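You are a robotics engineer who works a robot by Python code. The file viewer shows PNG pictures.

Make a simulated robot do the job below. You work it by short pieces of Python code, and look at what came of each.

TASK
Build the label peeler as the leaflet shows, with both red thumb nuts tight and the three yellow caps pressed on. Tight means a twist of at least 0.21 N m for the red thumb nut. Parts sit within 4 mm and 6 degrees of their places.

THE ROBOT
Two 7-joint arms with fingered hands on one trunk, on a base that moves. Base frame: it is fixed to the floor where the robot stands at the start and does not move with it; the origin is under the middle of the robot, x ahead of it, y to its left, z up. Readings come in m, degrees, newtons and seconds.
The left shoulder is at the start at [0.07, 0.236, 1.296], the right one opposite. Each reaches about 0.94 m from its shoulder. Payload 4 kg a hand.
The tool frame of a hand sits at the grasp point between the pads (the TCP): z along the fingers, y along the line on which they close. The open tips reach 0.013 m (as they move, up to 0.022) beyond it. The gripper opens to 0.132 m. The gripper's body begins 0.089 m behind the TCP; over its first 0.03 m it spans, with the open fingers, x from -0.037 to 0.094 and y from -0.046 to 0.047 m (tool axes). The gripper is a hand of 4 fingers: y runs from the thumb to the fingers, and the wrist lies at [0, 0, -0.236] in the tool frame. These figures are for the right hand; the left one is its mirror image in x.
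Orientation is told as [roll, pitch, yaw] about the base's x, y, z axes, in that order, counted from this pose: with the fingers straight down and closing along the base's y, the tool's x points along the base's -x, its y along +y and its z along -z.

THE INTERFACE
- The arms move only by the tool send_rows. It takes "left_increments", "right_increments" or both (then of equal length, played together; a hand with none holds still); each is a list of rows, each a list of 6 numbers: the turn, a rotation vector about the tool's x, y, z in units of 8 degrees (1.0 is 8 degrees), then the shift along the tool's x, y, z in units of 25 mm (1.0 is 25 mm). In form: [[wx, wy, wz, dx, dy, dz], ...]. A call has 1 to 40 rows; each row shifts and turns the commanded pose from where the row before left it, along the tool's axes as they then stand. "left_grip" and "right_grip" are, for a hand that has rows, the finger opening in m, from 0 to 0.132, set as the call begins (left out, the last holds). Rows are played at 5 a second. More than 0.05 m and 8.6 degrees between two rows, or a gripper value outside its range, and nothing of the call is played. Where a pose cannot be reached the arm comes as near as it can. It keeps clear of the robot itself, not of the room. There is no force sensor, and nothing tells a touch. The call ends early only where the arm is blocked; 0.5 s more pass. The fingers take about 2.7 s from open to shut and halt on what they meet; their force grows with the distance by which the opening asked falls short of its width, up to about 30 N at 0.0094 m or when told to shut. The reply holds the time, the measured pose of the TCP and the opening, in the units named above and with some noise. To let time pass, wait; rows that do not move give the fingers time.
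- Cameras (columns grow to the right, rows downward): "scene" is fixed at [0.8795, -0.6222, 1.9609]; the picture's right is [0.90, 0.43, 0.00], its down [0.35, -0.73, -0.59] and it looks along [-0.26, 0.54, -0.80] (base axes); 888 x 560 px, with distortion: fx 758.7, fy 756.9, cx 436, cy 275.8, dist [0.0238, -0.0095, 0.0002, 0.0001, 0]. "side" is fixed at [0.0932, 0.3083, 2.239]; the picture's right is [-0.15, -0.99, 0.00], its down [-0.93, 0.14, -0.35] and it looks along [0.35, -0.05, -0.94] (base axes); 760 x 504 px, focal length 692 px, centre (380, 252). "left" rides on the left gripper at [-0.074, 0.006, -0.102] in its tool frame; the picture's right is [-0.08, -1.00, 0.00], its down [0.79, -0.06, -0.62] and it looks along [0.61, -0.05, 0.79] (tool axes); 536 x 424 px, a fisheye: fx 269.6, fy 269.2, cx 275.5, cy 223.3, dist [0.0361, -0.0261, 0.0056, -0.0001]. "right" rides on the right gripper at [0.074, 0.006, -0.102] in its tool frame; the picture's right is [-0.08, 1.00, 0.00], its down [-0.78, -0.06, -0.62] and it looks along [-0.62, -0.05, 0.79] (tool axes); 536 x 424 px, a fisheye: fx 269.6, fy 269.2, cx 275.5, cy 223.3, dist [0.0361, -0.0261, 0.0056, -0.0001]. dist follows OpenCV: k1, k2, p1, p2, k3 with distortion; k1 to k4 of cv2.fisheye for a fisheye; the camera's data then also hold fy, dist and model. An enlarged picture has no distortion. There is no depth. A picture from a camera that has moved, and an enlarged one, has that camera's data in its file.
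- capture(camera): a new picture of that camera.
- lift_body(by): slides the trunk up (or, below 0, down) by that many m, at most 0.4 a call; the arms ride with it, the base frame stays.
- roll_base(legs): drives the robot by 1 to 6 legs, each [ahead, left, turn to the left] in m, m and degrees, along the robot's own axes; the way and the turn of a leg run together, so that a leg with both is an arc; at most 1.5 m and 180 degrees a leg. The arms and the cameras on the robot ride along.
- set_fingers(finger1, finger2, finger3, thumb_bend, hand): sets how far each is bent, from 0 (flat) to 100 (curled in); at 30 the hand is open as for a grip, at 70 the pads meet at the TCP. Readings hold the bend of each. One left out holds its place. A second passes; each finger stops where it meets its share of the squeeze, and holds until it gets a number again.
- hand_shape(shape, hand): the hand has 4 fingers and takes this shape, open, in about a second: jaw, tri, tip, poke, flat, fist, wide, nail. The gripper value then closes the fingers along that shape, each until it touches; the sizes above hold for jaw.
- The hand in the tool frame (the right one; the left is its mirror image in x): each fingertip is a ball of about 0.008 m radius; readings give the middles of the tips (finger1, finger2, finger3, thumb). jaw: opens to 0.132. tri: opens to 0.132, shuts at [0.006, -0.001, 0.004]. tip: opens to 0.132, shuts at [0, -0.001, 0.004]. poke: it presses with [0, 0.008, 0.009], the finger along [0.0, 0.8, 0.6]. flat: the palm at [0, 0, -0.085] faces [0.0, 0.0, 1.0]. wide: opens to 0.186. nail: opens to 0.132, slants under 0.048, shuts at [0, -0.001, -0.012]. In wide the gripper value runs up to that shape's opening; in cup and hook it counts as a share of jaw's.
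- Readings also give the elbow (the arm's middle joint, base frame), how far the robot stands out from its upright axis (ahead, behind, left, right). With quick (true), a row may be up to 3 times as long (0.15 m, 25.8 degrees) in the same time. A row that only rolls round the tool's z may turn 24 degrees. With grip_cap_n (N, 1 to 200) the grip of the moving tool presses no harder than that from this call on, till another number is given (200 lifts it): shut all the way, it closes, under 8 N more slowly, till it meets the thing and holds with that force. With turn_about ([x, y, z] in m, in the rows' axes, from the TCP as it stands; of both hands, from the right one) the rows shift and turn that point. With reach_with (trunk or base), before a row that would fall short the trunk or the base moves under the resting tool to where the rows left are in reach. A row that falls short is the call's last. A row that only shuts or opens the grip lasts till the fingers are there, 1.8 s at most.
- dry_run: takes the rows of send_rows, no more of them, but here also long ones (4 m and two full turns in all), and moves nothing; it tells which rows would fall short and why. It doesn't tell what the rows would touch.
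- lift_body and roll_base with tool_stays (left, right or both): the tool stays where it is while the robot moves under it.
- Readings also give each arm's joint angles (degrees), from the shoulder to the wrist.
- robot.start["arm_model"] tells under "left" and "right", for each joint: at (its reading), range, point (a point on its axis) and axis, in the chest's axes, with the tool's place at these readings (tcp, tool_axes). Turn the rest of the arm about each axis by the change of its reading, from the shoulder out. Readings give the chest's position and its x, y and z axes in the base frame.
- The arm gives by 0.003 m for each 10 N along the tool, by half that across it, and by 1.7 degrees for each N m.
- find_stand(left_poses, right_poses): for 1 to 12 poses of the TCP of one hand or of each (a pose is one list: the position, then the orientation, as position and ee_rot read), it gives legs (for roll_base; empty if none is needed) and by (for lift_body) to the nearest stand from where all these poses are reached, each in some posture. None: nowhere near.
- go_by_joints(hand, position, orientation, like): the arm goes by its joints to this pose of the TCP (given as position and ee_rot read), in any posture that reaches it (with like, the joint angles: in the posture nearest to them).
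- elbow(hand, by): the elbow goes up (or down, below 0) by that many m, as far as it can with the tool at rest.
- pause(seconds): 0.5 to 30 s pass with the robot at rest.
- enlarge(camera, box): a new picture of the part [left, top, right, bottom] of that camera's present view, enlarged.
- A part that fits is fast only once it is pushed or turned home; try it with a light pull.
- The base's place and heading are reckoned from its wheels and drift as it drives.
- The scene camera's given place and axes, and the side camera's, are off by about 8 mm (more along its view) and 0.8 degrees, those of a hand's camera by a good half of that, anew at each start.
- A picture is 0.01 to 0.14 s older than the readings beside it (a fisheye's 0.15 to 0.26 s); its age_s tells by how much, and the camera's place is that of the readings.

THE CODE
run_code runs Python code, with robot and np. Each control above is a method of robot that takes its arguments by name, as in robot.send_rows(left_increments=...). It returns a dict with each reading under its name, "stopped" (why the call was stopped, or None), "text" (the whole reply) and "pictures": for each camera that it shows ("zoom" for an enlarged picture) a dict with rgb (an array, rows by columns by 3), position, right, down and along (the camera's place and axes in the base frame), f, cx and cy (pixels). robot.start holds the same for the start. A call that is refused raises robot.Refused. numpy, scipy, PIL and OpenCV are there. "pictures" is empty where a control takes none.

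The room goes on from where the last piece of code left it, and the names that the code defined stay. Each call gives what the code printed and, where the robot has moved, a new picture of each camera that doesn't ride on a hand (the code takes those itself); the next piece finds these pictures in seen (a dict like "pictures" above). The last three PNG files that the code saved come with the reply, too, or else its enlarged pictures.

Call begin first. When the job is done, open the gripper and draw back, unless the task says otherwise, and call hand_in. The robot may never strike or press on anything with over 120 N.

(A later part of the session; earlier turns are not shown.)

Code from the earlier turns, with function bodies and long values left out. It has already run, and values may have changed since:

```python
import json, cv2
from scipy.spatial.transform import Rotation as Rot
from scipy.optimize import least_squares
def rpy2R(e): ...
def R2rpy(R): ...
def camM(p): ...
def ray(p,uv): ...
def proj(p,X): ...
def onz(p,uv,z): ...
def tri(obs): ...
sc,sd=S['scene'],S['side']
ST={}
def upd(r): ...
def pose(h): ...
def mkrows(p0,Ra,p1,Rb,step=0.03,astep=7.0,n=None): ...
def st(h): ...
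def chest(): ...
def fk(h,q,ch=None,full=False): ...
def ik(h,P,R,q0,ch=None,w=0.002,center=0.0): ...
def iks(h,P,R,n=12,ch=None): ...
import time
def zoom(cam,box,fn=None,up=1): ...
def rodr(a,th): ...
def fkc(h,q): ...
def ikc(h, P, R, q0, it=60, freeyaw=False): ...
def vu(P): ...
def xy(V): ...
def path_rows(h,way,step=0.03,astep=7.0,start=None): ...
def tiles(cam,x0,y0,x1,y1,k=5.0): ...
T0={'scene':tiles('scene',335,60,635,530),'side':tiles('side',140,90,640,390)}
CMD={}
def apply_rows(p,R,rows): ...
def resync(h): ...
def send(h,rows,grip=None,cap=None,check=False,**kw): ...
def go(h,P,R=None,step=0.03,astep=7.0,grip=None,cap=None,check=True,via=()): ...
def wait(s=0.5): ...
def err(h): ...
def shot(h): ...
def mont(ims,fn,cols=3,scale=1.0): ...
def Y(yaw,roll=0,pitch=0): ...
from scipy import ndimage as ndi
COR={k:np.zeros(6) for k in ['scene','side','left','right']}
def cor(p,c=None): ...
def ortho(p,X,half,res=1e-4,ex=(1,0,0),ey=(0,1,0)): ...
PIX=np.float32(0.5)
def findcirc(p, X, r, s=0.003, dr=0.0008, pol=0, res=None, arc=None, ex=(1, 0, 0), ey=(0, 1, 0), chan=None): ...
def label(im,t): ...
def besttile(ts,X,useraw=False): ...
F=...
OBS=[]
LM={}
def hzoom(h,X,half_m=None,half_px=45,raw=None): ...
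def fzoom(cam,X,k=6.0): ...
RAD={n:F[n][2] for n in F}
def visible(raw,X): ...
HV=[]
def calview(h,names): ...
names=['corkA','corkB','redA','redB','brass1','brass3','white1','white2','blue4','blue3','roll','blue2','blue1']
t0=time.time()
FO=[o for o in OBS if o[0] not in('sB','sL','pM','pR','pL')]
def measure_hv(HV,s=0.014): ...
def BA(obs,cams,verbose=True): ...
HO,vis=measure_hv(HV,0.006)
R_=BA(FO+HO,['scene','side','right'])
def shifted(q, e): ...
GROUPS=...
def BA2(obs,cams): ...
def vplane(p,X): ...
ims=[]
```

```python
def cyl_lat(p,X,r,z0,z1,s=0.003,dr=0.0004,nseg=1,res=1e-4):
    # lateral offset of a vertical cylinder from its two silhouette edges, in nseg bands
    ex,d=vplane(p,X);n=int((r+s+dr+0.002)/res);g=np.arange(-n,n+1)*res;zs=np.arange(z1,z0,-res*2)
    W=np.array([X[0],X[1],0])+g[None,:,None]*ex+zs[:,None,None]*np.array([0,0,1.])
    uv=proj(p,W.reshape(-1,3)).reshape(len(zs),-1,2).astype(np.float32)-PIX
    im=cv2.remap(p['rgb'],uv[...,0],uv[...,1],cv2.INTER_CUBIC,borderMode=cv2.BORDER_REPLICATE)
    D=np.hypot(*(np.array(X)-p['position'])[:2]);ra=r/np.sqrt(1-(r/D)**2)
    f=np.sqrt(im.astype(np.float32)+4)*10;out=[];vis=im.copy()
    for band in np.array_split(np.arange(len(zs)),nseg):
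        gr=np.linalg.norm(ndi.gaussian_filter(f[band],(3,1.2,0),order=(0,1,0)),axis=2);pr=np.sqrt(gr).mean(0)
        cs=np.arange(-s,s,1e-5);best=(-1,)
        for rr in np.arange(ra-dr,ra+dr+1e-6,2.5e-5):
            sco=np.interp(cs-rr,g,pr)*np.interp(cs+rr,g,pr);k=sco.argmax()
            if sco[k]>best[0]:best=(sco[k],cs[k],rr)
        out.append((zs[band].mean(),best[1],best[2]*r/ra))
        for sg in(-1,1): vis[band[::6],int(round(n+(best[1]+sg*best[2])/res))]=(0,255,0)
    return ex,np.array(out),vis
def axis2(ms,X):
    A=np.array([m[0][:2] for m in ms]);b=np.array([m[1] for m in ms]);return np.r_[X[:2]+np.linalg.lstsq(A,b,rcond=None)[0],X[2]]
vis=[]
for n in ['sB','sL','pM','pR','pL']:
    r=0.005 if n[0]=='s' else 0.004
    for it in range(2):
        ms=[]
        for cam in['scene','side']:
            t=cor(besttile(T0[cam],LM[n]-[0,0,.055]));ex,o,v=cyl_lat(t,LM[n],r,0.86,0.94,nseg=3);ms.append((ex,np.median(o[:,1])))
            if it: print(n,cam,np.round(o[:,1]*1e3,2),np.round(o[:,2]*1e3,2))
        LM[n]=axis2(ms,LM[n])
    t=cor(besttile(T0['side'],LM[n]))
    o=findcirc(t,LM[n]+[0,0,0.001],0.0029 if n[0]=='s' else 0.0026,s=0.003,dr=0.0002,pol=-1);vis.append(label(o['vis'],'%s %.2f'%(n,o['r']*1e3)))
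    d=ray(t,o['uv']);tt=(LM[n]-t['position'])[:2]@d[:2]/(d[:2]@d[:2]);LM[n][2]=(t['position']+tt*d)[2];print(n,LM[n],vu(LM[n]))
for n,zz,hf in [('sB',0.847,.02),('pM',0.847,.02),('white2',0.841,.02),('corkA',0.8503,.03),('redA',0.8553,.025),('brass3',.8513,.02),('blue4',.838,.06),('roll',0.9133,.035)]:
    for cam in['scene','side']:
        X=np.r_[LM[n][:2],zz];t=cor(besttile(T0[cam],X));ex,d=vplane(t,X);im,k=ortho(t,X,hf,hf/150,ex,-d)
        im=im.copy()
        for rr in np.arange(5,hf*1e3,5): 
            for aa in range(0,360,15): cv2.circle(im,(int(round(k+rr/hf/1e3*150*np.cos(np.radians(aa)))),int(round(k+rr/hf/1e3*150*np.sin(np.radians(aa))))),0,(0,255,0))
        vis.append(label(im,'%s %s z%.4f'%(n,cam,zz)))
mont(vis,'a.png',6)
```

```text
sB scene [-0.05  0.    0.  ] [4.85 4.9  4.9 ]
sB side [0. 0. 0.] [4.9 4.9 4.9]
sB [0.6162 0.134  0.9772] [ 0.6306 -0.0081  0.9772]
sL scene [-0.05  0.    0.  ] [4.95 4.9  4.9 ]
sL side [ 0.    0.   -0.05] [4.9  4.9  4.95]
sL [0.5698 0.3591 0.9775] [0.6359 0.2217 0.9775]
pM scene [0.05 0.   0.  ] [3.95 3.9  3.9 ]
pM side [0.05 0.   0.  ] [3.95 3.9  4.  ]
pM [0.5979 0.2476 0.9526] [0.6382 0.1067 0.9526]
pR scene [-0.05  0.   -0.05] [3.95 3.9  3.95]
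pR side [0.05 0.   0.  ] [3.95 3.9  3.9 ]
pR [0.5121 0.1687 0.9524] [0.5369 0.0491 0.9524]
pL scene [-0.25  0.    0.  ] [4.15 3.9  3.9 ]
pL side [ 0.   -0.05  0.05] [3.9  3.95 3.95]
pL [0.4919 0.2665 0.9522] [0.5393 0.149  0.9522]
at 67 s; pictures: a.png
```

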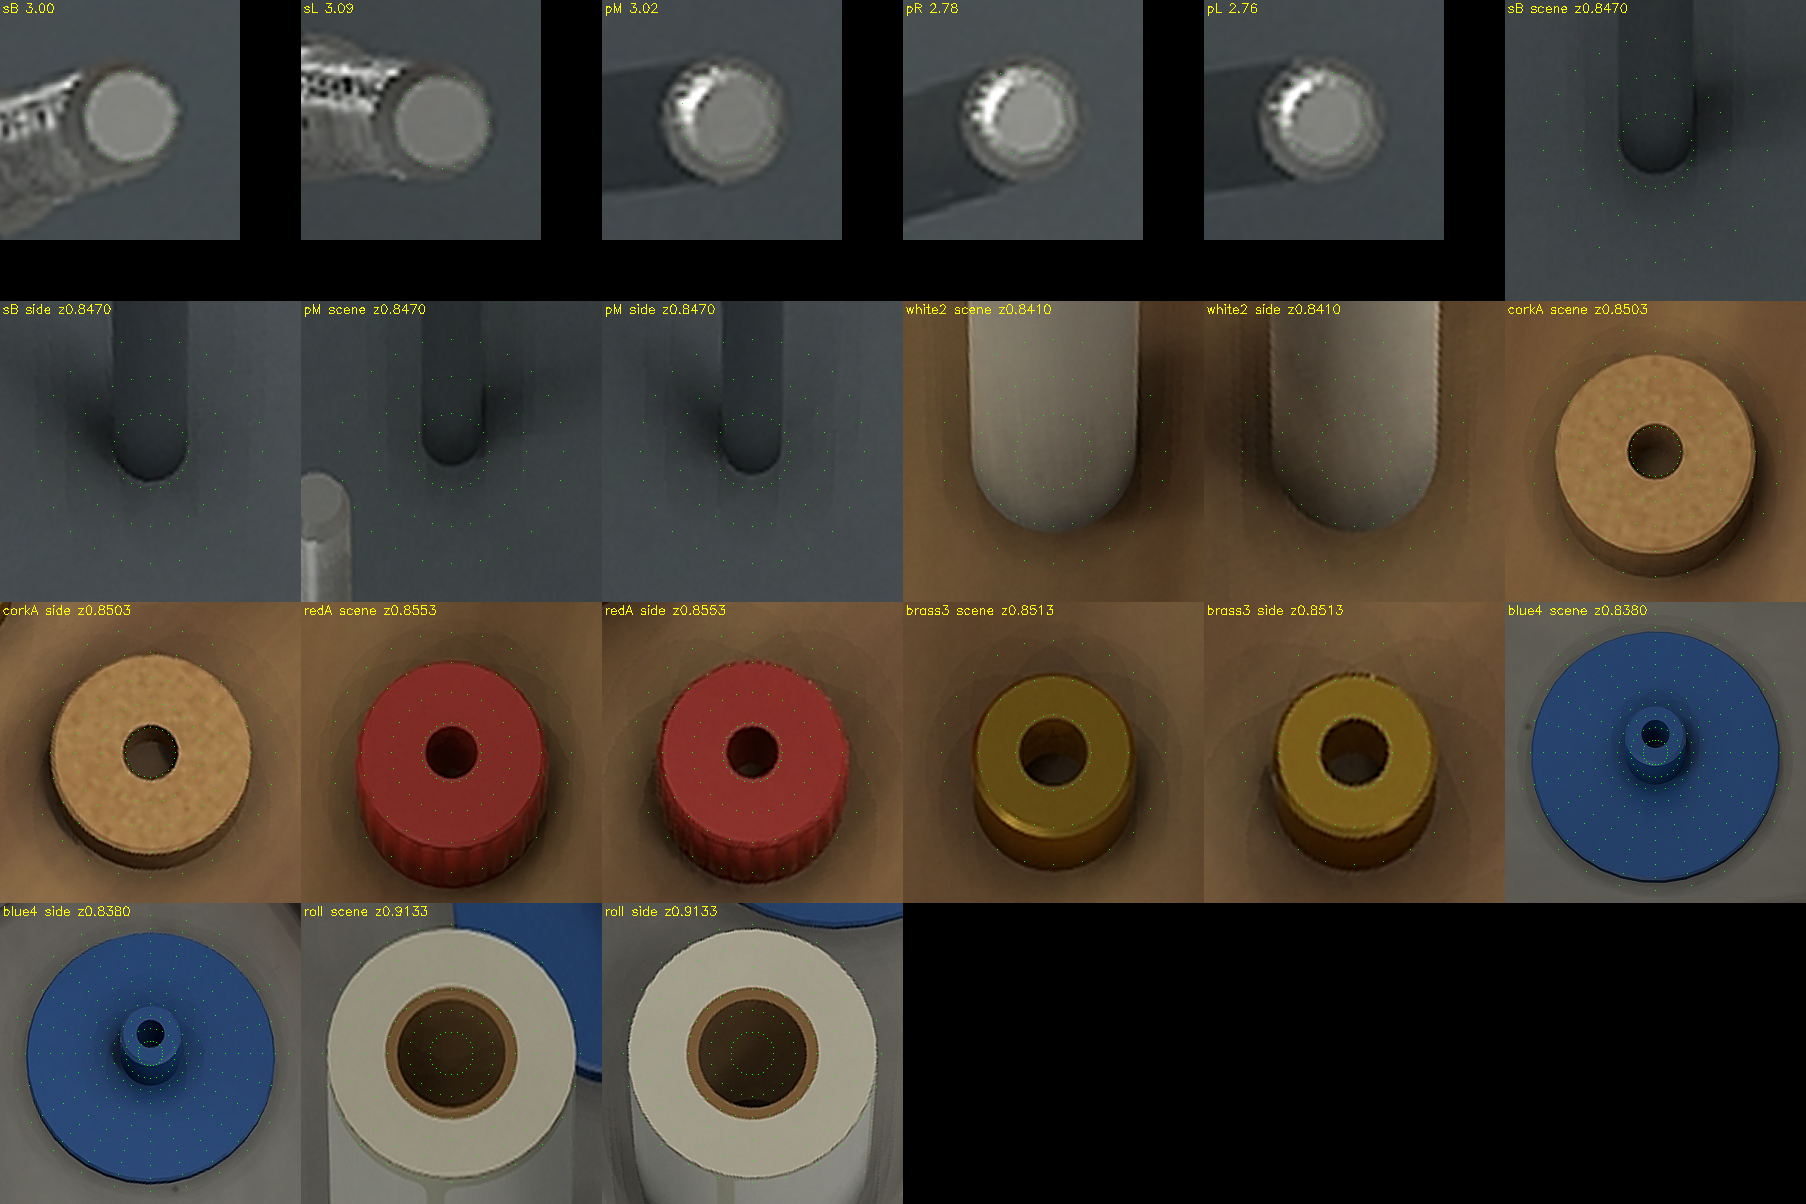

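```python
def height_by_arc(n,r,z0,cam,s=0.004,X=None,ts=None):
    X=np.r_[(LM[n] if X is None else X)[:2],z0];t=cor(besttile(ts or T0[cam],X));ex,d=vplane(t,X)
    o=findcirc(t,X,r,s=s,dr=0,arc=(20,160),ex=ex,ey=-d)
    dd=ray(t,o['uv']);tt=(X-t['position'])[:2]@dd[:2]/(dd[:2]@dd[:2]);return (t['position']+tt*dd)[2],label(o['vis'],n+' '+cam)
vis=[]
for n,r,z in [('corkA',.02,.8503),('redA',.0155,.8553),('brass3',.0105,.8513),('white2',.0108,.9253),('black',.016,.9253),('blue4',.012,.8513),('roll',.029,.9133),('roll',.0153,.9133)]:
    t=cor(besttile(T0['scene'],LM[n]));ex,d=vplane(t,LM[n]);o=findcirc(t,LM[n],r,s=0.0003,dr=0.001,ex=ex,ey=-d,arc=(170,370));print(n,'R',o['r'],o['X']-LM[n]);vis.append(o['vis'])
for n in['blue4','blue2','blue1']:
    ob=[]
    for cam in['scene','side']:
        X=np.r_[LM[n][:2],0.839];t=cor(besttile(T0[cam],X));ex,d=vplane(t,X);o=findcirc(t,X,0.0495,s=0.003,dr=0.001,ex=ex,ey=-d,arc=(170,370),res=2e-4);ob.append((t,o['uv']))
    print(n,'disc top',tri(ob),o['r'])
for n,r,z in [('sB',.005,.849),('sL',.005,.849),('pR',.004,.849),('corkA',.02,.842),('roll',.029,.835),('blue4',.05,.836)]:
    a,v=height_by_arc(n,r,z,'scene',s=0.003 if n!='roll' else .008);print(n,'bottom',a);vis.append(v)
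# surface heights by correlating the two cameras
def surf(X,half,zs):
    out=[]
    for z in zs:
        ims=[]
        for cam in['scene','side']:
            P=np.r_[X[:2],z];t=cor(besttile(T0[cam],P));f=ortho(t,P,half,2e-4)[0].mean(2);f=ndi.gaussian_filter(f,1.5)-ndi.gaussian_filter(f,8);ims.append(f/np.linalg.norm(f))
        out.append((ims[0]*ims[1]).sum())
    return zs[int(np.argmax(out))],max(out)
zs=np.arange(0.825,0.856,0.00025)
print('plate text',surf(onz(cor(sd),(434,263),0.849),0.02,zs),surf(onz(cor(sd),(333,299),0.849),0.02,zs))
print('speck',surf(onz(cor(sd),(463.5,155.5),0.836),0.008,zs),surf(onz(cor(sd),(467,170),0.836),0.008,zs))
print('board',surf(onz(cor(sd),(560,230),0.842),0.02,zs))
mont(vis,'a.png',7)
```

```text
corkA R 0.019925221534117066 [ 0.0002 -0.0007  0.    ]
redA R 0.01530655559609559 [-0.0001 -0.0004  0.    ]
brass3 R 0.01020530052651146 [ 0.     -0.0001  0.    ]
white2 R 0.011003972274552359 [ 0.0001 -0.0004  0.    ]
black R 0.015909578733417834 [ 0.0001 -0.0004  0.    ]
blue4 R 0.010770291851631546 [ 0. -0.  0.]
roll R 0.028953126959934038 [-0.      0.0001  0.    ]
roll R 0.015413432792501468 [-0.      0.0001  0.    ]
blue4 disc top (array([ 0.8497, -0.0186,  0.8355]), [np.float64(0.0), np.float64(0.0)]) 0.04975314832635118
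blue2 disc top (array([0.4576, 0.6199, 0.8355]), [np.float64(0.0), np.float64(0.0)]) 0.04972856192634918
blue1 disc top (array([0.6119, 0.6627, 0.8356]), [np.float64(0.0), np.float64(0.0)]) 0.04974595433157325
sB bottom 0.8495802684070008
sL bottom 0.8495447071002211
pR bottom 0.8493887776627178
corkA bottom 0.841387227849153
roll bottom 0.8351708368429496
blue4 bottom 0.8334545764525871
plate text (np.float64(0.8494999999999973), np.float64(0.9978115840589397)) (np.float64(0.8494999999999973), np.float64(0.9956114499939834))
speck (np.float64(0.8342499999999989), np.float64(0.8537653319716177)) (np.float64(0.833249999999999), np.float64(0.399627206453971))
board (np.float64(0.8412499999999982), np.float64(0.7840333827962479))
at 67 s; pictures: a.png
```

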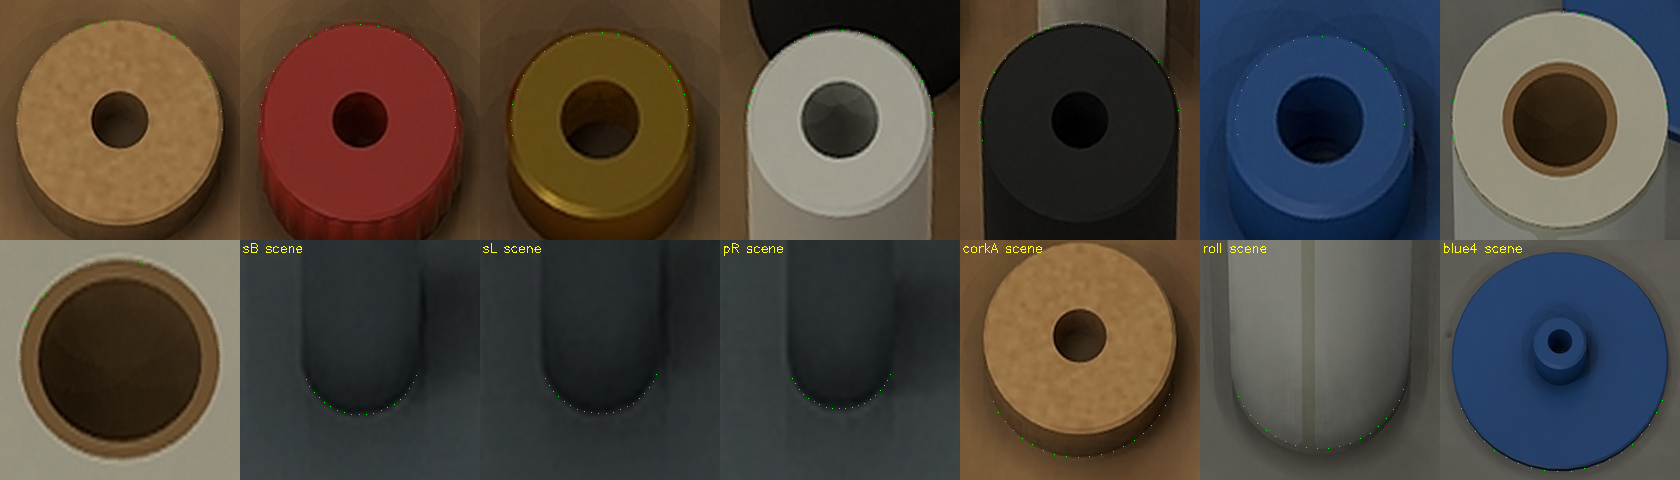

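```python
ZT,ZB,ZP=0.8333,0.8413,0.8495
go('right',xy((0.58,-0.12,1.06)),Y(90))
def grip(h,g,cap=None,n=1):
    r=send(h,[[0]*6]*n,grip=g,cap=cap);return r
ims=[]
for shp in['jaw','tri','tip','nail']:
    upd(robot.hand_shape(shape=shp,hand='right'))
    for g in(0.055,0.04,0.02):
        grip('right',g);wait(0.5);print(shp,g,ST['right_finger_gap'],ST['right_fingertips'],ST['right_bend'])
        if g==0.04:
            P=pose('right')[0]+[0,0,0.03]
            ims+=[fzoom('scene',P,5)['rgb'][:504,150:750],fzoom('side',P,5)['rgb'][:,80:680],shot('right')['rgb']]
mont(ims[:6],'a.png',3);mont(ims[6:],'b.png',3)
```

```text
jaw 0.055 0.0559 [[0.0226, 0.0351, 0.0049], [-0.0005, 0.035, 0.0045], [-0.0235, 0.0353, 0.0049], [0.0003, -0.0377, 0.004]] [53.0, 53.0, 53.0, 53.0]
jaw 0.04 0.0407 [[0.0233, 0.0284, 0.005], [0.0002, 0.0282, 0.0049], [-0.023, 0.0279, 0.0055], [0.0, -0.0293, 0.0033]] [58.0, 58.0, 58.0, 57.0]
jaw 0.02 0.0197 [[0.0226, 0.0174, 0.0058], [0.0005, 0.0182, 0.0063], [-0.0231, 0.0182, 0.0063], [0.0011, -0.0189, 0.0028]] [64.0, 64.0, 64.0, 64.0]
tri 0.055 0.0561 [[0.0224, 0.034, 0.0053], [0.0002, 0.0352, 0.0053], [-0.0225, 0.1018, -0.0117], [-0.0003, -0.0371, 0.0028]] [53.0, 53.0, 0.0, 53.0]
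tri 0.04 0.039 [[0.0236, 0.0283, 0.0058], [0.0002, 0.0283, 0.0061], [-0.0228, 0.102, -0.0122], [0.0002, -0.0299, 0.0021]] [58.0, 58.0, 1.0, 58.0]
tri 0.02 0.0193 [[0.0228, 0.018, 0.0065], [0.0005, 0.0176, 0.0063], [-0.0232, 0.1024, -0.0107], [-0.0003, -0.0201, 0.0037]] [64.0, 64.0, 1.0, 64.0]
tip 0.055 0.055 [[0.0229, 0.0981, -0.0077], [0.0001, 0.0351, 0.0046], [-0.023, 0.0991, -0.0086], [-0.0001, -0.0378, 0.0047]] [4.0, 54.0, 3.0, 53.0]
tip 0.04 0.0389 [[0.0229, 0.0981, -0.0077], [0.0003, 0.0288, 0.0044], [-0.0227, 0.1033, -0.0122], [-0.0004, -0.0286, 0.0051]] [5.0, 58.0, 1.0, 58.0]
tip 0.02 0.0204 [[0.0227, 0.0996, -0.0101], [0.0, 0.0189, 0.0049], [-0.023, 0.1009, -0.0109], [-0.0003, -0.02, 0.003]] [3.0, 64.0, 2.0, 64.0]
nail 0.055 0.0547 [[0.023, 0.1013, -0.0096], [0.0006, 0.0367, -0.0056], [-0.023, 0.1016, -0.0119], [-0.0001, -0.0362, -0.0077]] [2.0, 55.0, 1.0, 42.0]
nail 0.04 0.0403 [[0.0229, 0.1027, -0.0125], [-0.0003, 0.0288, -0.0108], [-0.023, 0.1016, -0.0119], [0.0003, -0.0298, -0.0115]] [1.0, 61.0, 1.0, 44.0]
nail 0.02 0.0202 [[0.0232, 0.1007, -0.012], [-0.0001, 0.0177, -0.0112], [-0.0228, 0.0982, -0.0087], [0.0002, -0.0196, -0.0128]] [2.0, 70.0, 4.0, 53.0]
at 100 s; pictures: scene, side, a.png, b.png
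```

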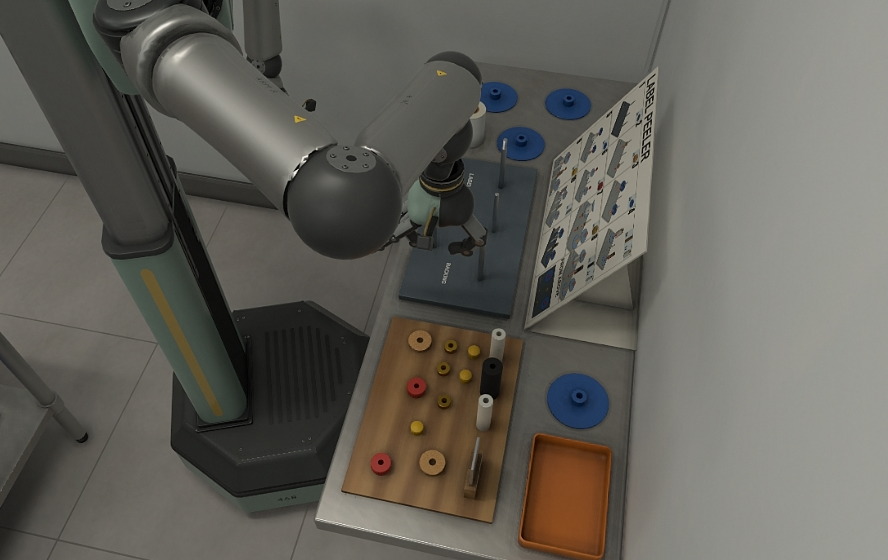

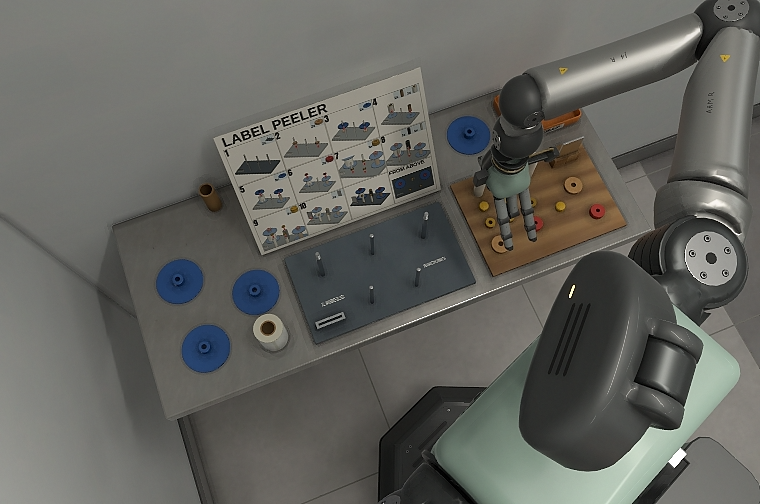

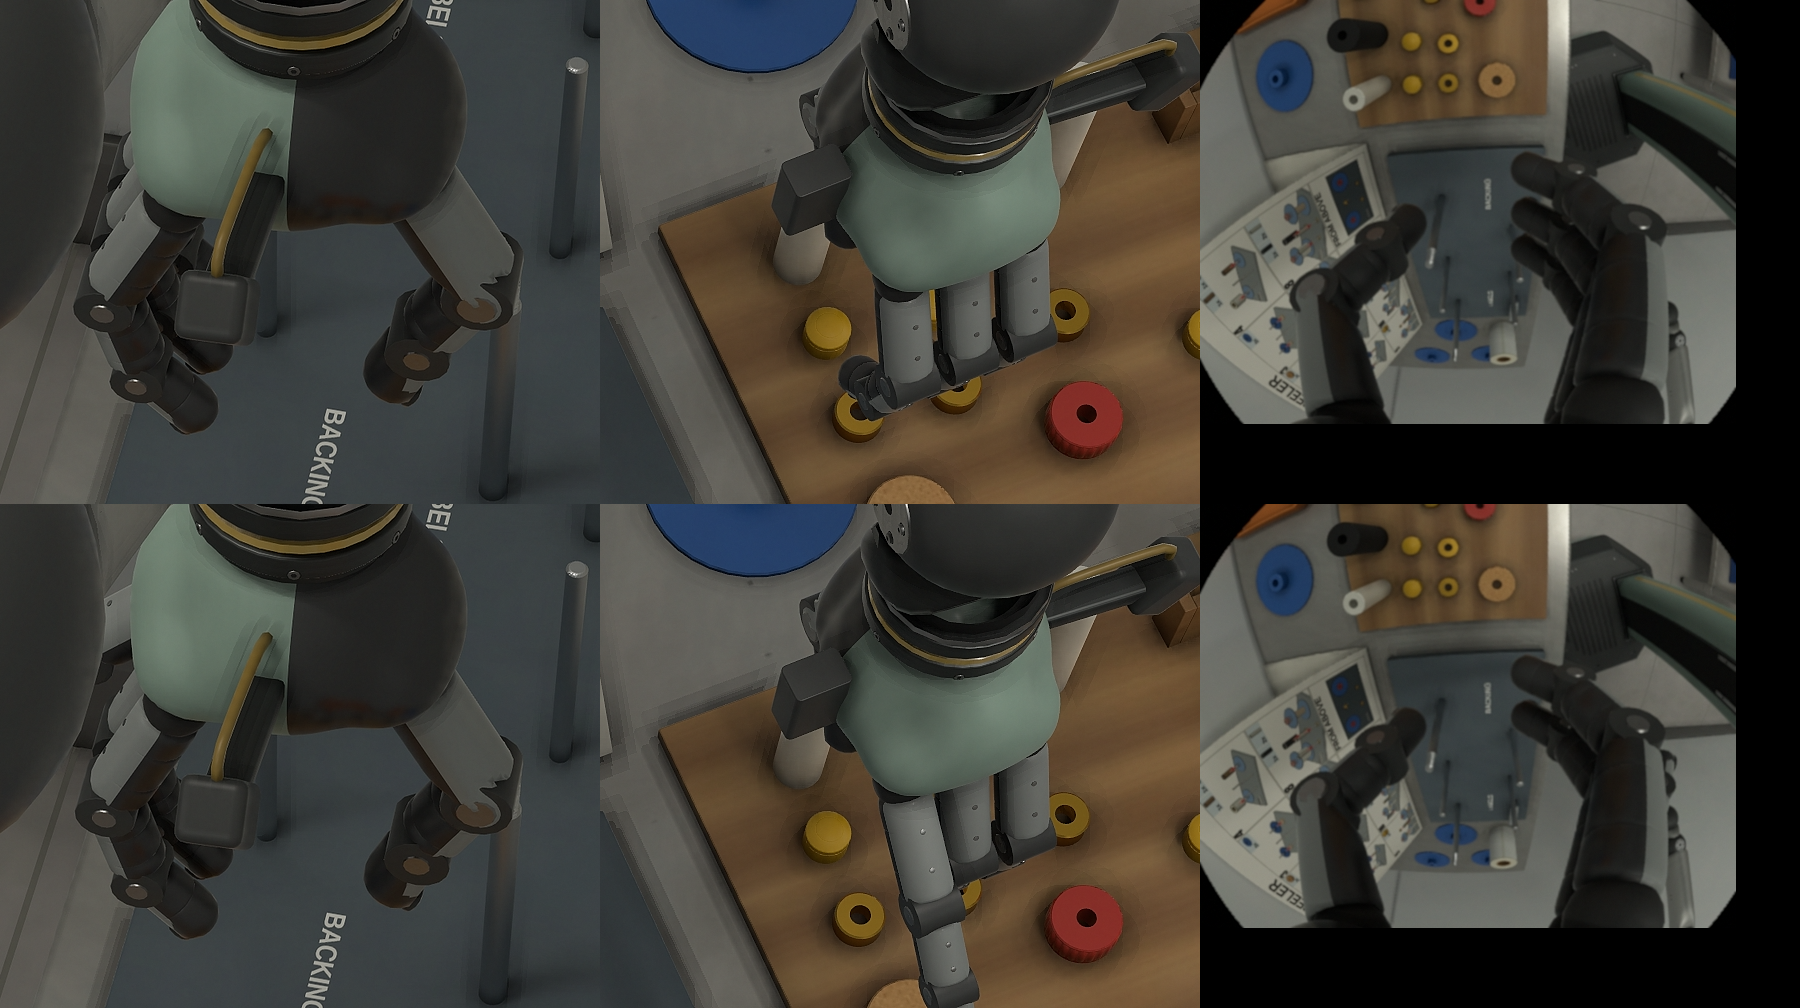

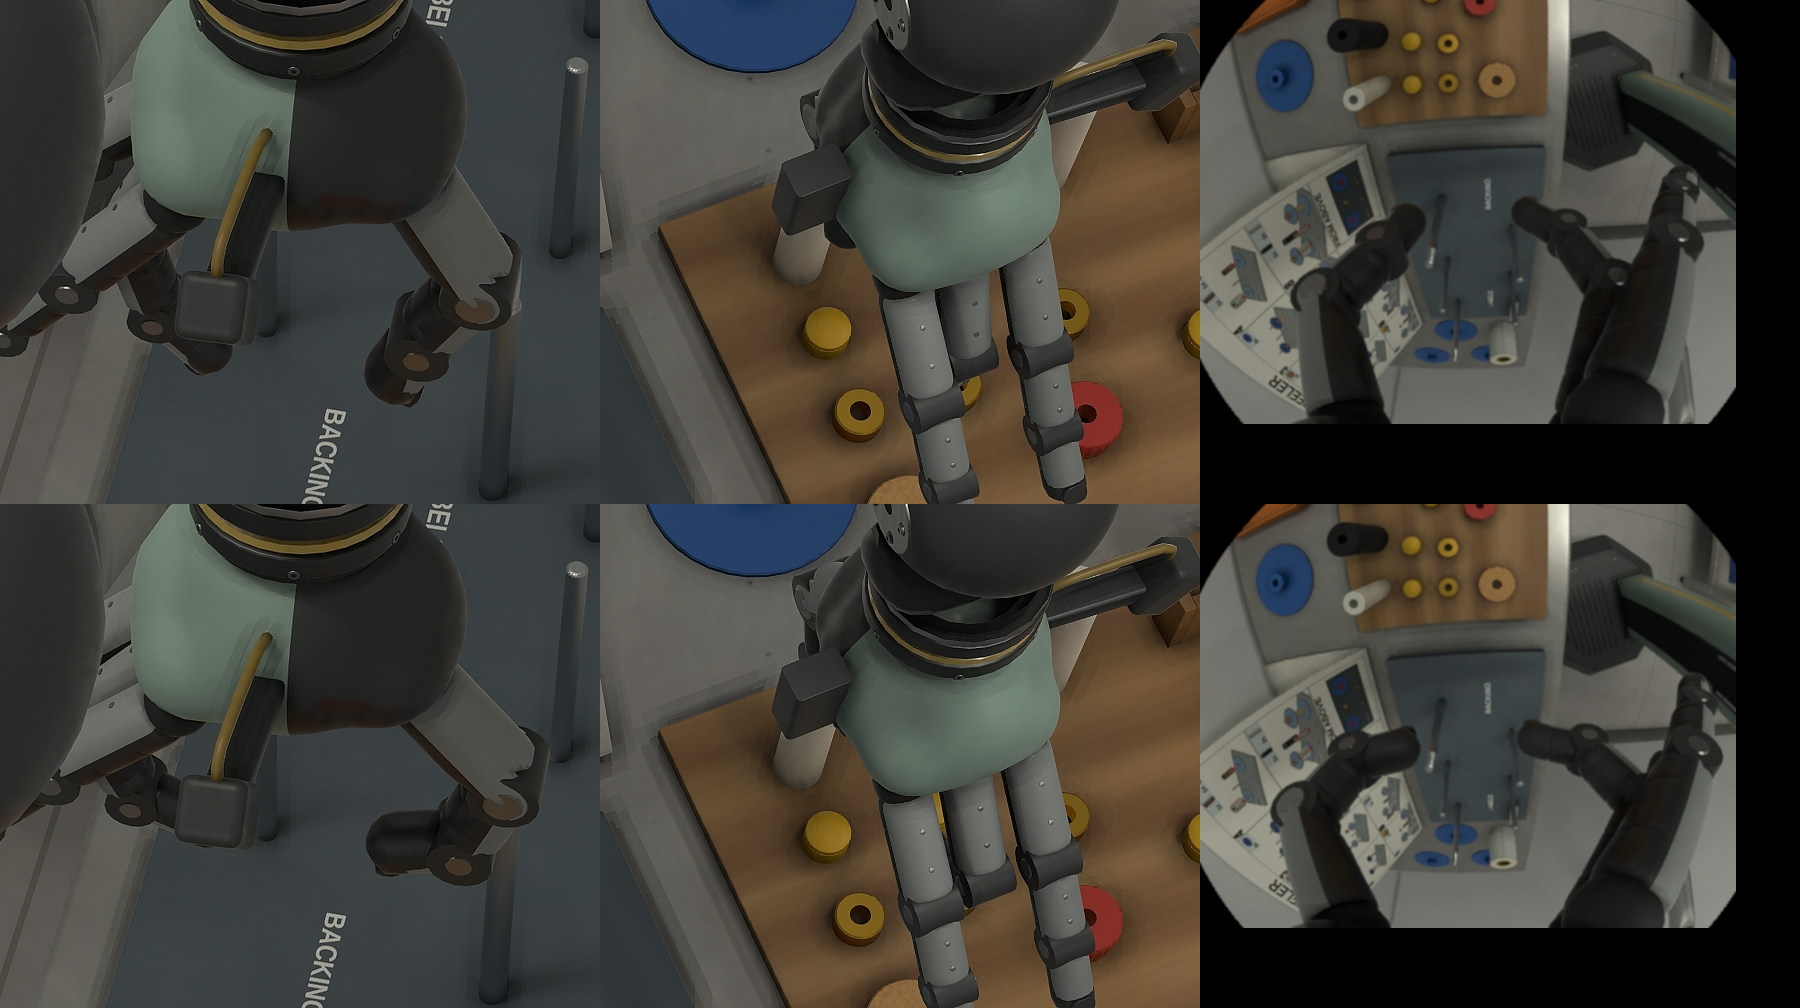

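```python
def basis(nrm,d):
    nrm=np.array(nrm,float);nrm/=np.linalg.norm(nrm);ey=-(d-nrm*(d@nrm));ey/=np.linalg.norm(ey);ex=np.cross(nrm,ey);return ex,ey
def edges(p,X,r,nrm=(0,0,1),pol=0,w=0.0006,arc=None,N=120):
    # subpixel edge points (pixels) near a predicted circle; arc 0..180 is the side near the camera
    d=np.array(X)-p['position'];ex,ey=basis(nrm,d)
    a=np.linspace(0,2*np.pi,N,endpoint=False) if arc is None else np.radians(np.linspace(*arc,N))
    t=np.arange(-w-3e-4,w+3e-4,2.5e-5);U=np.cos(a)[:,None]*ex+np.sin(a)[:,None]*ey
    W=np.array(X)+U[:,None,:]*(r+t)[None,:,None]
    uv=proj(p,W.reshape(-1,3)).reshape(N,-1,2).astype(np.float32)-PIX
    f=cv2.remap(ndi.gaussian_filter(p['rgb'].astype(np.float32),(.7,.7,0)),uv[...,0],uv[...,1],cv2.INTER_CUBIC)
    g=ndi.gaussian_filter1d(f,4,axis=1,order=1);g=g.mean(2)*pol if pol else np.linalg.norm(g,axis=2)
    g[:,:10]=0;g[:,-10:]=0;k=g.argmax(1);m=g.max(1);H,Wd=p['rgb'].shape[:2];pts=uv[np.arange(N),k]+PIX
    ok=(k>10)&(k<len(t)-11)&(m>0.3*np.percentile(m,70))&(pts[:,0]>2)&(pts[:,1]>2)&(pts[:,0]<Wd-2)&(pts[:,1]<H-2)
    return pts[ok]
def circres(p,pts,X,nrm,r):
    d=ray(p,pts).reshape(-1,3);t=((X-p['position'])@nrm)/(d@nrm);return np.linalg.norm(p['position']+d*t[:,None]-X,axis=1)-r
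def nvec(a): n=np.array([a[0],a[1],1.]);return n/np.linalg.norm(n)
def fitpart(E,X,a=(0,0),sx=0.005,sa=0.1):
    # E: list of (picture, points, radius, offset along axis)
    x0=np.r_[X,a]
    def f(x):
        n=nvec(x[3:]);return np.r_[np.concatenate([circres(p,pts,x[:3]+n*o,n,r) for p,pts,r,o in E])/5e-5,(x[:3]-x0[:3])/sx,(x[3:]-x0[3:])/sa]
    s=least_squares(f,x0,x_scale=[1e-3]*3+[.01]*2,loss='cauchy',f_scale=1.5);return s.x[:3],s.x[3:],np.median(np.abs(s.fun[:-5]))*0.05
def drawc(p,X,r,nrm=(0,0,1),im=None,col=(0,255,0),n=48):
    im=p['rgb'].copy() if im is None else im
    ex,ey=basis(nrm,np.array(X)-p['position']);a=np.linspace(0,2*np.pi,n,endpoint=False)
    for q in proj(p,np.array(X)+r*(np.cos(a)[:,None]*ex+np.sin(a)[:,None]*ey))-PIX:
        if np.all(np.abs(q)<5000): cv2.circle(im,(int(round(q[0])),int(round(q[1]))),1,col,-1)
    return im
def tr(p,e): q=dict(p);q['position']=p['position']+e;return q
RAD.update(blue1=.00543,blue2=.00543,blue3=.00543,blue4=.00543,roll=0.01245)
def locate(h,ns,raw=None,s=0.003,e0=np.zeros(3)):
    # error e (true minus reading) of the hand position from hole landmarks
    raw=raw or shot(h);E=[];vis=[]
    for n in ns:
        z=cor(hzoom(h,LM[n]-e0,raw=raw));o=findcirc(tr(z,e0),LM[n],RAD[n],s=s,dr=0.0003,pol=1);vis.append(label(o['vis'],'%s %.2f %.2f'%(n,o['r']*1e3,o['inl'])))
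        if o['inl']>0.7: E.append((z,edges(tr(z,e0),o['X'],o['r'],pol=1,w=3e-4),n))
    up=np.array([0,0,1.])
    sol=least_squares(lambda e:np.r_[np.concatenate([circres(tr(z,e),pts,LM[n],up,RAD[n]) for z,pts,n in E])/5e-5,(e-e0)/0.003],e0,x_scale=1e-3,loss='soft_l1')
    return sol.x,vis,np.median(np.abs(sol.fun))*0.05,[x[2] for x in E]
def tips(h,e=0):
    p,R=pose(h);return np.array(ST[h+'_fingertips'])@R.T+p+e
upd(robot.hand_shape(shape='jaw',hand='right'));grip('right',0.052)
go('right',np.r_[LM['corkA'][:2],0.88],Y(30),via=[(np.r_[LM['corkA'][:2],0.98],Y(30))]);wait()
raw=shot('right');e,vis,m,used=locate('right',['corkA','brass1'],raw);print(e*1e3,m,used,err('right'));print(tips('right',e)-LM['corkA']);st('right')
mont([raw['rgb']]+vis,'a.png')
```

```text
[0.257  0.6275 0.1899] 0.04441668470762678 ['corkA', 'brass1'] (array([-0.6151, -1.4303,  1.4   ]), array([-0.1413,  0.0051, -0.0999]))
[[-0.0408  0.0087  0.026 ]
 [-0.0233  0.0243  0.0263]
 [-0.0064  0.0382  0.0268]
 [ 0.0241 -0.0264  0.0275]]
right t 106.5 pos [0.5709, -0.0279, 0.8814] rot [-0.1, 0.1, 42.9] gap 0.0519 j [75.8, 62.0, -123.7, 115.4, -49.0, -24.5, 37.0] stopped None
at 106 s; pictures: scene, side, a.png
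```

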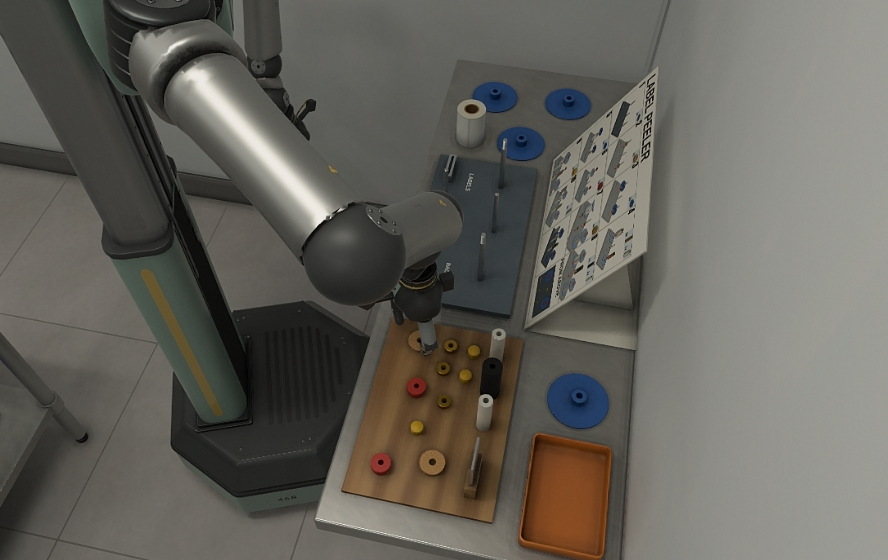

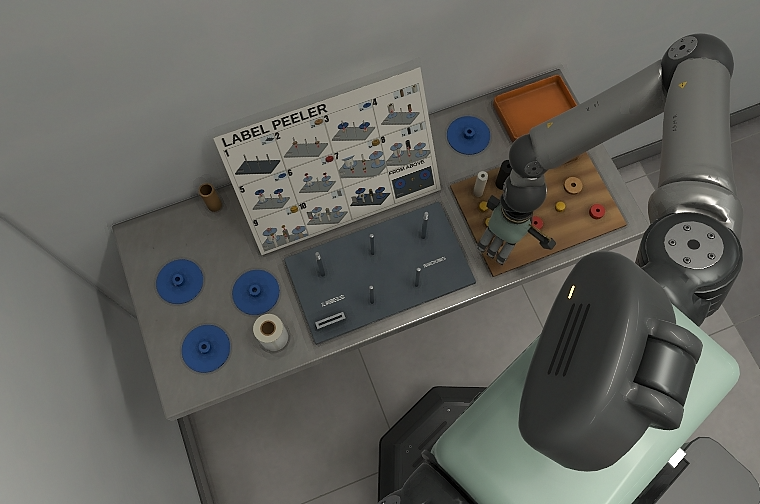

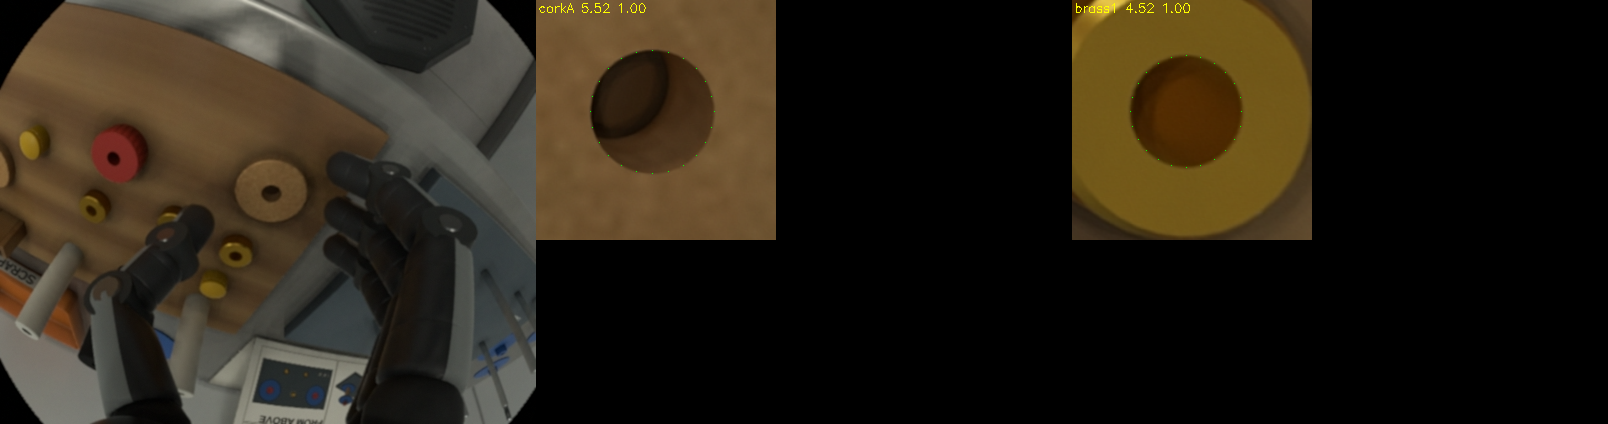

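```python
def Rt(R,rv): return R@Rot.from_rotvec(np.radians(rv)).as_matrix()
def nudge(h,d,step=0.01,R=None,**k): return go(h,CMD[h][0]+np.array(d),R,step=step,check=False,**k)
def to(h,P,e=0,step=0.01,R=None):
    # bring the true TCP (reading + e) to P
    return nudge(h,np.array(P)-(pose(h)[0]+e),step,R)
Rg=Rt(Y(30),[-1.5,0,0])
to('right',np.r_[LM['corkA'][:2],0.858]+Rg[:,1]*0.0007,e,R=Rg);wait()
e,vis,m,used=locate('right',['corkA','brass1']);print(e*1e3,m,pose('right')[0]+e)
for i in range(9):
    nudge('right',[0,0,-0.0006]);wait()
    print('cmd %.4f true %.4f'%(CMD['right'][0][2],(pose('right')[0]+e)[2]),np.round(err('right')[0],1),np.round(err('right')[1],2),np.round(np.array(ST['right_fingertips'])[:,1:].ravel()*1e3,1))
e2,vis,m,used=locate('right',['corkA','brass1']);print(e2*1e3,m,pose('right')[0]+e2)
mont([hzoom('right',pose('right')[0],half_px=110),fzoom('scene',LM['corkA'])],'a.png')
```

```text
[-0.525   0.3784  0.0285] 0.05494554184802417 [ 0.5706 -0.0247  0.8576]
cmd 0.8558 true 0.8575 [-0.3  0.1  1.7] [-0.35  0.08 -0.1 ] [ 34.5   5.3  34.    5.   32.7   4.4 -35.6   3.5]
cmd 0.8552 true 0.8572 [0.  0.1 2. ] [-0.57  0.02 -0.1 ] [ 34.5   5.3  34.    5.   32.7   4.4 -34.4   3. ]
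cmd 0.8546 true 0.8571 [ 0.1 -0.2  2.5] [-0.42  0.02 -0.1 ] [ 34.5   5.3  34.    5.   32.7   4.4 -34.4   3. ]
cmd 0.8540 true 0.8574 [ 0.1 -0.2  3.4] [-0.43 -0.13 -0.2 ] [ 34.5   5.3  34.    5.   32.7   4.4 -34.9   4.1]
cmd 0.8534 true 0.8578 [ 0.1 -0.8  4.4] [-0.29 -0.13  0.  ] [ 34.5   5.3  34.    5.   32.7   4.4 -35.9   2.6]
cmd 0.8528 true 0.8578 [ 0.  -0.7  5. ] [-0.37 -0.34 -0.1 ] [ 34.5   5.3  34.    5.   32.7   4.4 -35.9   2.6]
cmd 0.8522 true 0.8578 [ 0.  -0.6  5.6] [-0.37 -0.34 -0.1 ] [ 34.5   5.3  34.    5.   32.7   4.4 -35.9   2.6]
cmd 0.8516 true 0.8578 [ 0.  -0.6  6.2] [-0.58 -0.4  -0.3 ] [ 34.5   5.3  34.    5.   32.7   4.4 -36.    4.5]
cmd 0.8510 true 0.8576 [ 0.  -1.2  6.6] [-0.65 -0.47 -0.3 ] [ 34.5   5.3  34.    5.   32.7   4.4 -36.    4.5]
[-0.4259  0.0329  0.333 ] 0.053248070715885935 [ 0.571  -0.0264  0.8579]
at 116 s; pictures: scene, side, a.png
```

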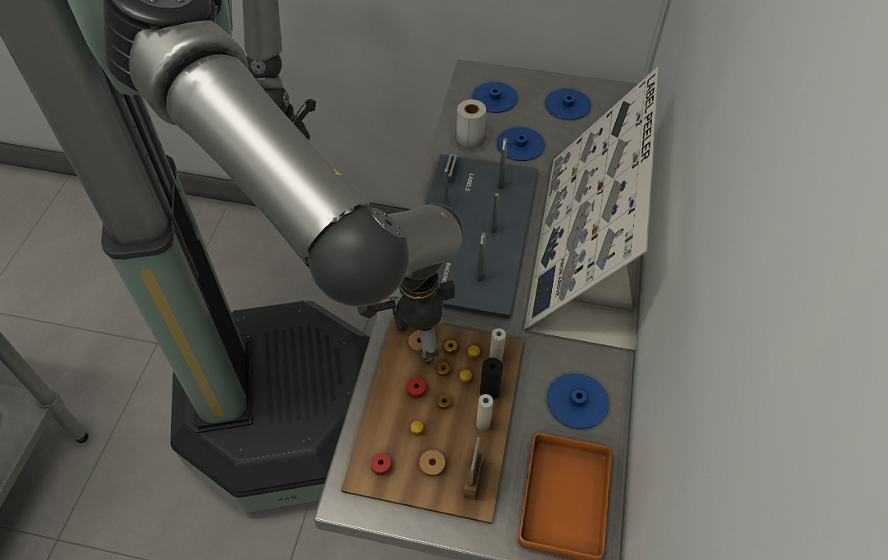

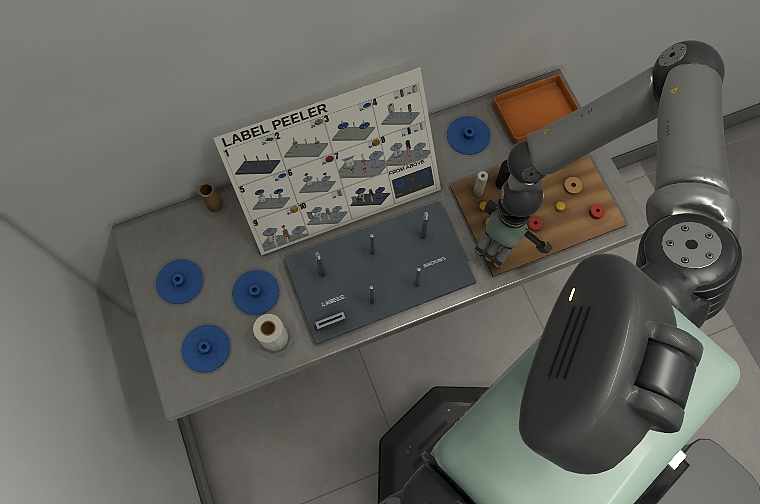

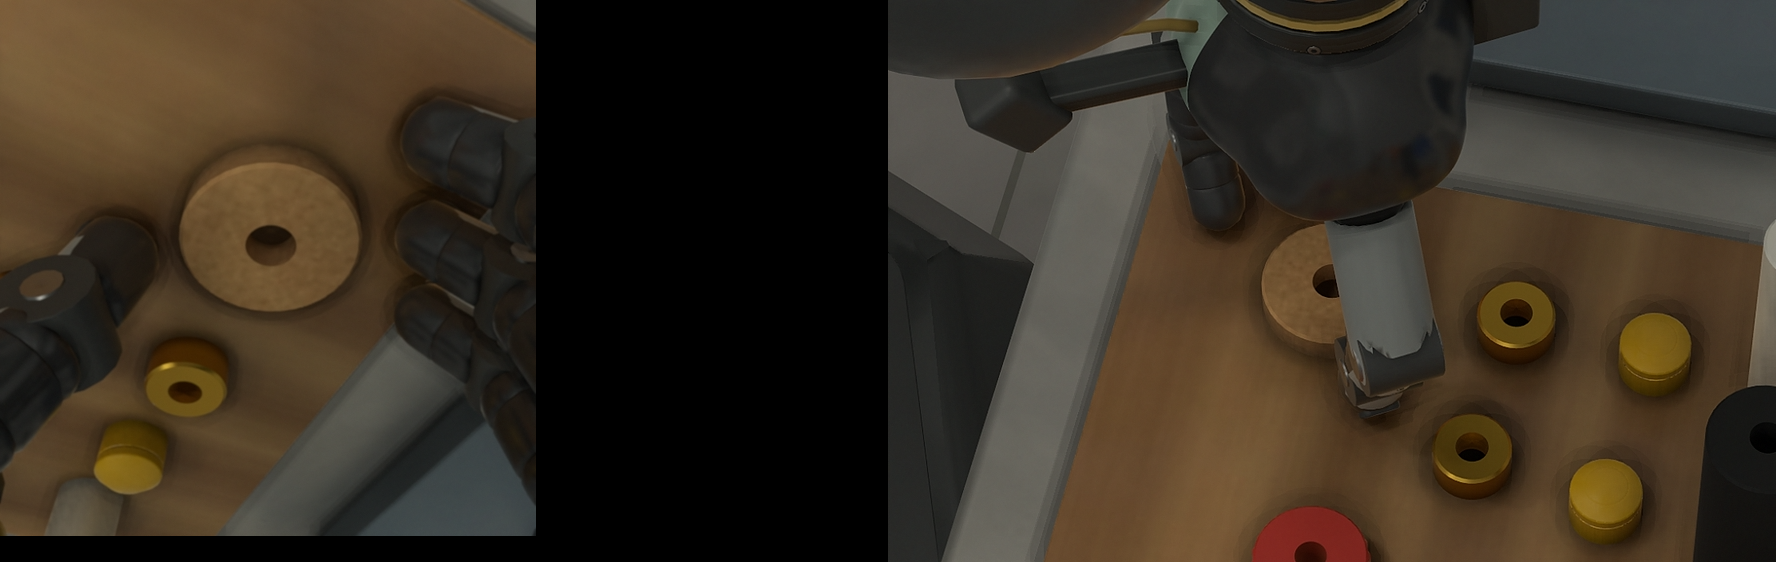

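```python
nudge('right',[0,0,0.03]);nudge('right',[0,0,0.14],step=0.03)
P=xy((0.62,-0.2,1.05));d=cor(sc)['position']-P;d/=np.linalg.norm(d)
zt=np.cross([0,0,1],d);zt/=np.linalg.norm(zt)
if zt[0]<0:zt=-zt
Rs=np.stack([d,np.cross(zt,d),zt],1);print(R2rpy(Rs),np.degrees(Rot.from_matrix(CMD['right'][1].T@Rs).as_rotvec()))
rows=path_rows('right',[(P,Rs)],start=CMD['right']);print(robot.dry_run(right_increments=rows)['text'][:300])
d2=cor(sd)['position']-P;d2/=np.linalg.norm(d2);zt=np.cross([0,0,1],d2);zt/=np.linalg.norm(zt)
if zt[1]<0:zt=-zt
Rs2=np.stack([d2,np.cross(zt,d2),zt],1)
for a in(0,-45):
    rows=path_rows('right',[(P,Rt(Rs2,[a,0,0]))],start=CMD['right']);print(a,Rt(Rs2,[a,0,0])[:,2],robot.dry_run(right_increments=rows)['text'][:300])
```

```text
[-90.      55.6187 110.7851] [106.2255 -10.0268 -93.6244]
right hand would fall short: row 8, 9, 10, 11, 12, 13, 14, 15, 16, 17, 18, 19, 20, 21 (row 8: joint 3, 5 at its end (1 is at the shoulder); short by 0.003 m and 4.0 degrees; another posture of the arm reaches the last pose; with reach_with the robot looks for a place from which the rows are in reach
0 [0.5481 0.8364 0.    ] every row is in reach
right fingertips at the last pose, as now bent (base frame): [[0.667, -0.062, 1.087], [0.676, -0.069, 1.067], [0.685, -0.075, 1.047], [0.624, -0.035, 1.033]]
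-45 [0.9046 0.2527 0.3434] right hand would fall short: row 10, 11, 12, 13, 14, 15, 16, 17, 18, 19, 20, 21, 22, 23, 24, 25, 26 (row 10: joint 3, 5 at its end (1 is at the shoulder); short by 0.004 m and 7.0 degrees; another posture of the arm reaches the last pose; with reach_with the robot looks for a place from which the ro
at 119 s; pictures: scene, side
```

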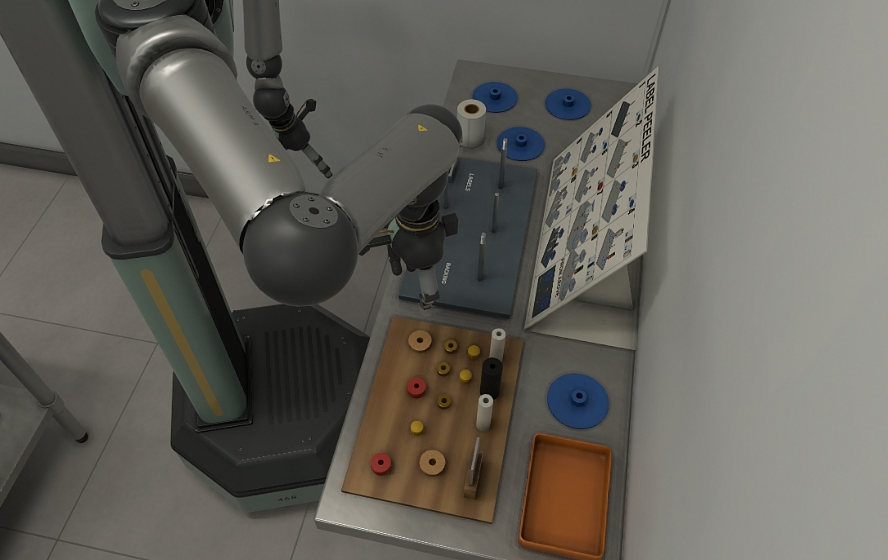

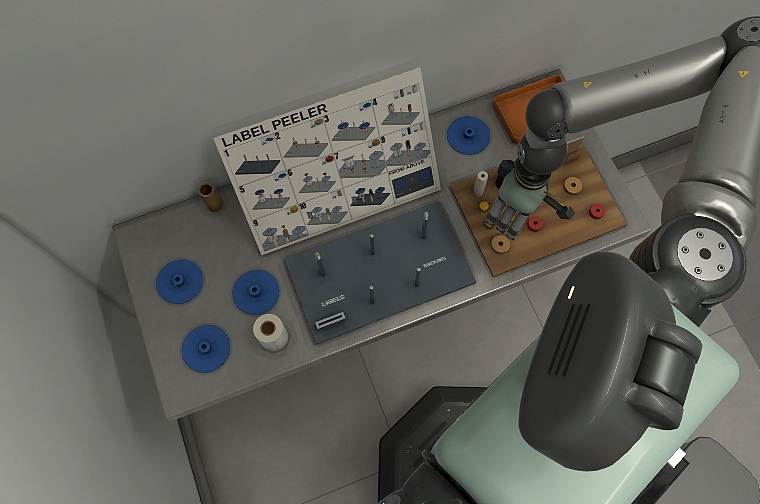

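```python
go('right',P+[0,0,0.03],Rs2);wait()
ims=[]
def prof(tag):
    wait();p,R=pose('right');z=cor(fzoom('side',p-R[:,2]*0.02,6))
    im,k=ortho(z,p,0.06,1.5e-4,R[:,1],R[:,2]);im=(np.clip(im/255.*2.2,0,1)**0.8*255).astype(np.uint8)
    for yy in range(-60,61,10):
        for zz in range(-60,61,10): cv2.circle(im,(int(k+yy/0.15),int(k+zz/0.15)),1 if yy or zz else 3,(255,0,0),-1)
    for i in(1,3):
        t=ST['right_fingertips'][i];cv2.circle(im,(int(k+t[1]/1.5e-4),int(k+t[2]/1.5e-4)),int(8.5/.15),(0,255,0),1)
    ims.append(label(np.ascontiguousarray(im[k-300:k+150]),tag+str(ST['right_fingertips'][1::2])))
upd(robot.hand_shape(shape='tip',hand='right'))
for g in(0.052,0.04,0.022): grip('right',g);prof('tip %.3f'%g)
upd(robot.hand_shape(shape='nail',hand='right'))
for g in(0.052,0.04,0.022): grip('right',g);prof('nail %.3f'%g)
mont([ims[i] for i in(0,3,1,4,2,5)],'a.png',2)
```

```text
at 139 s; pictures: scene, side, a.png
```

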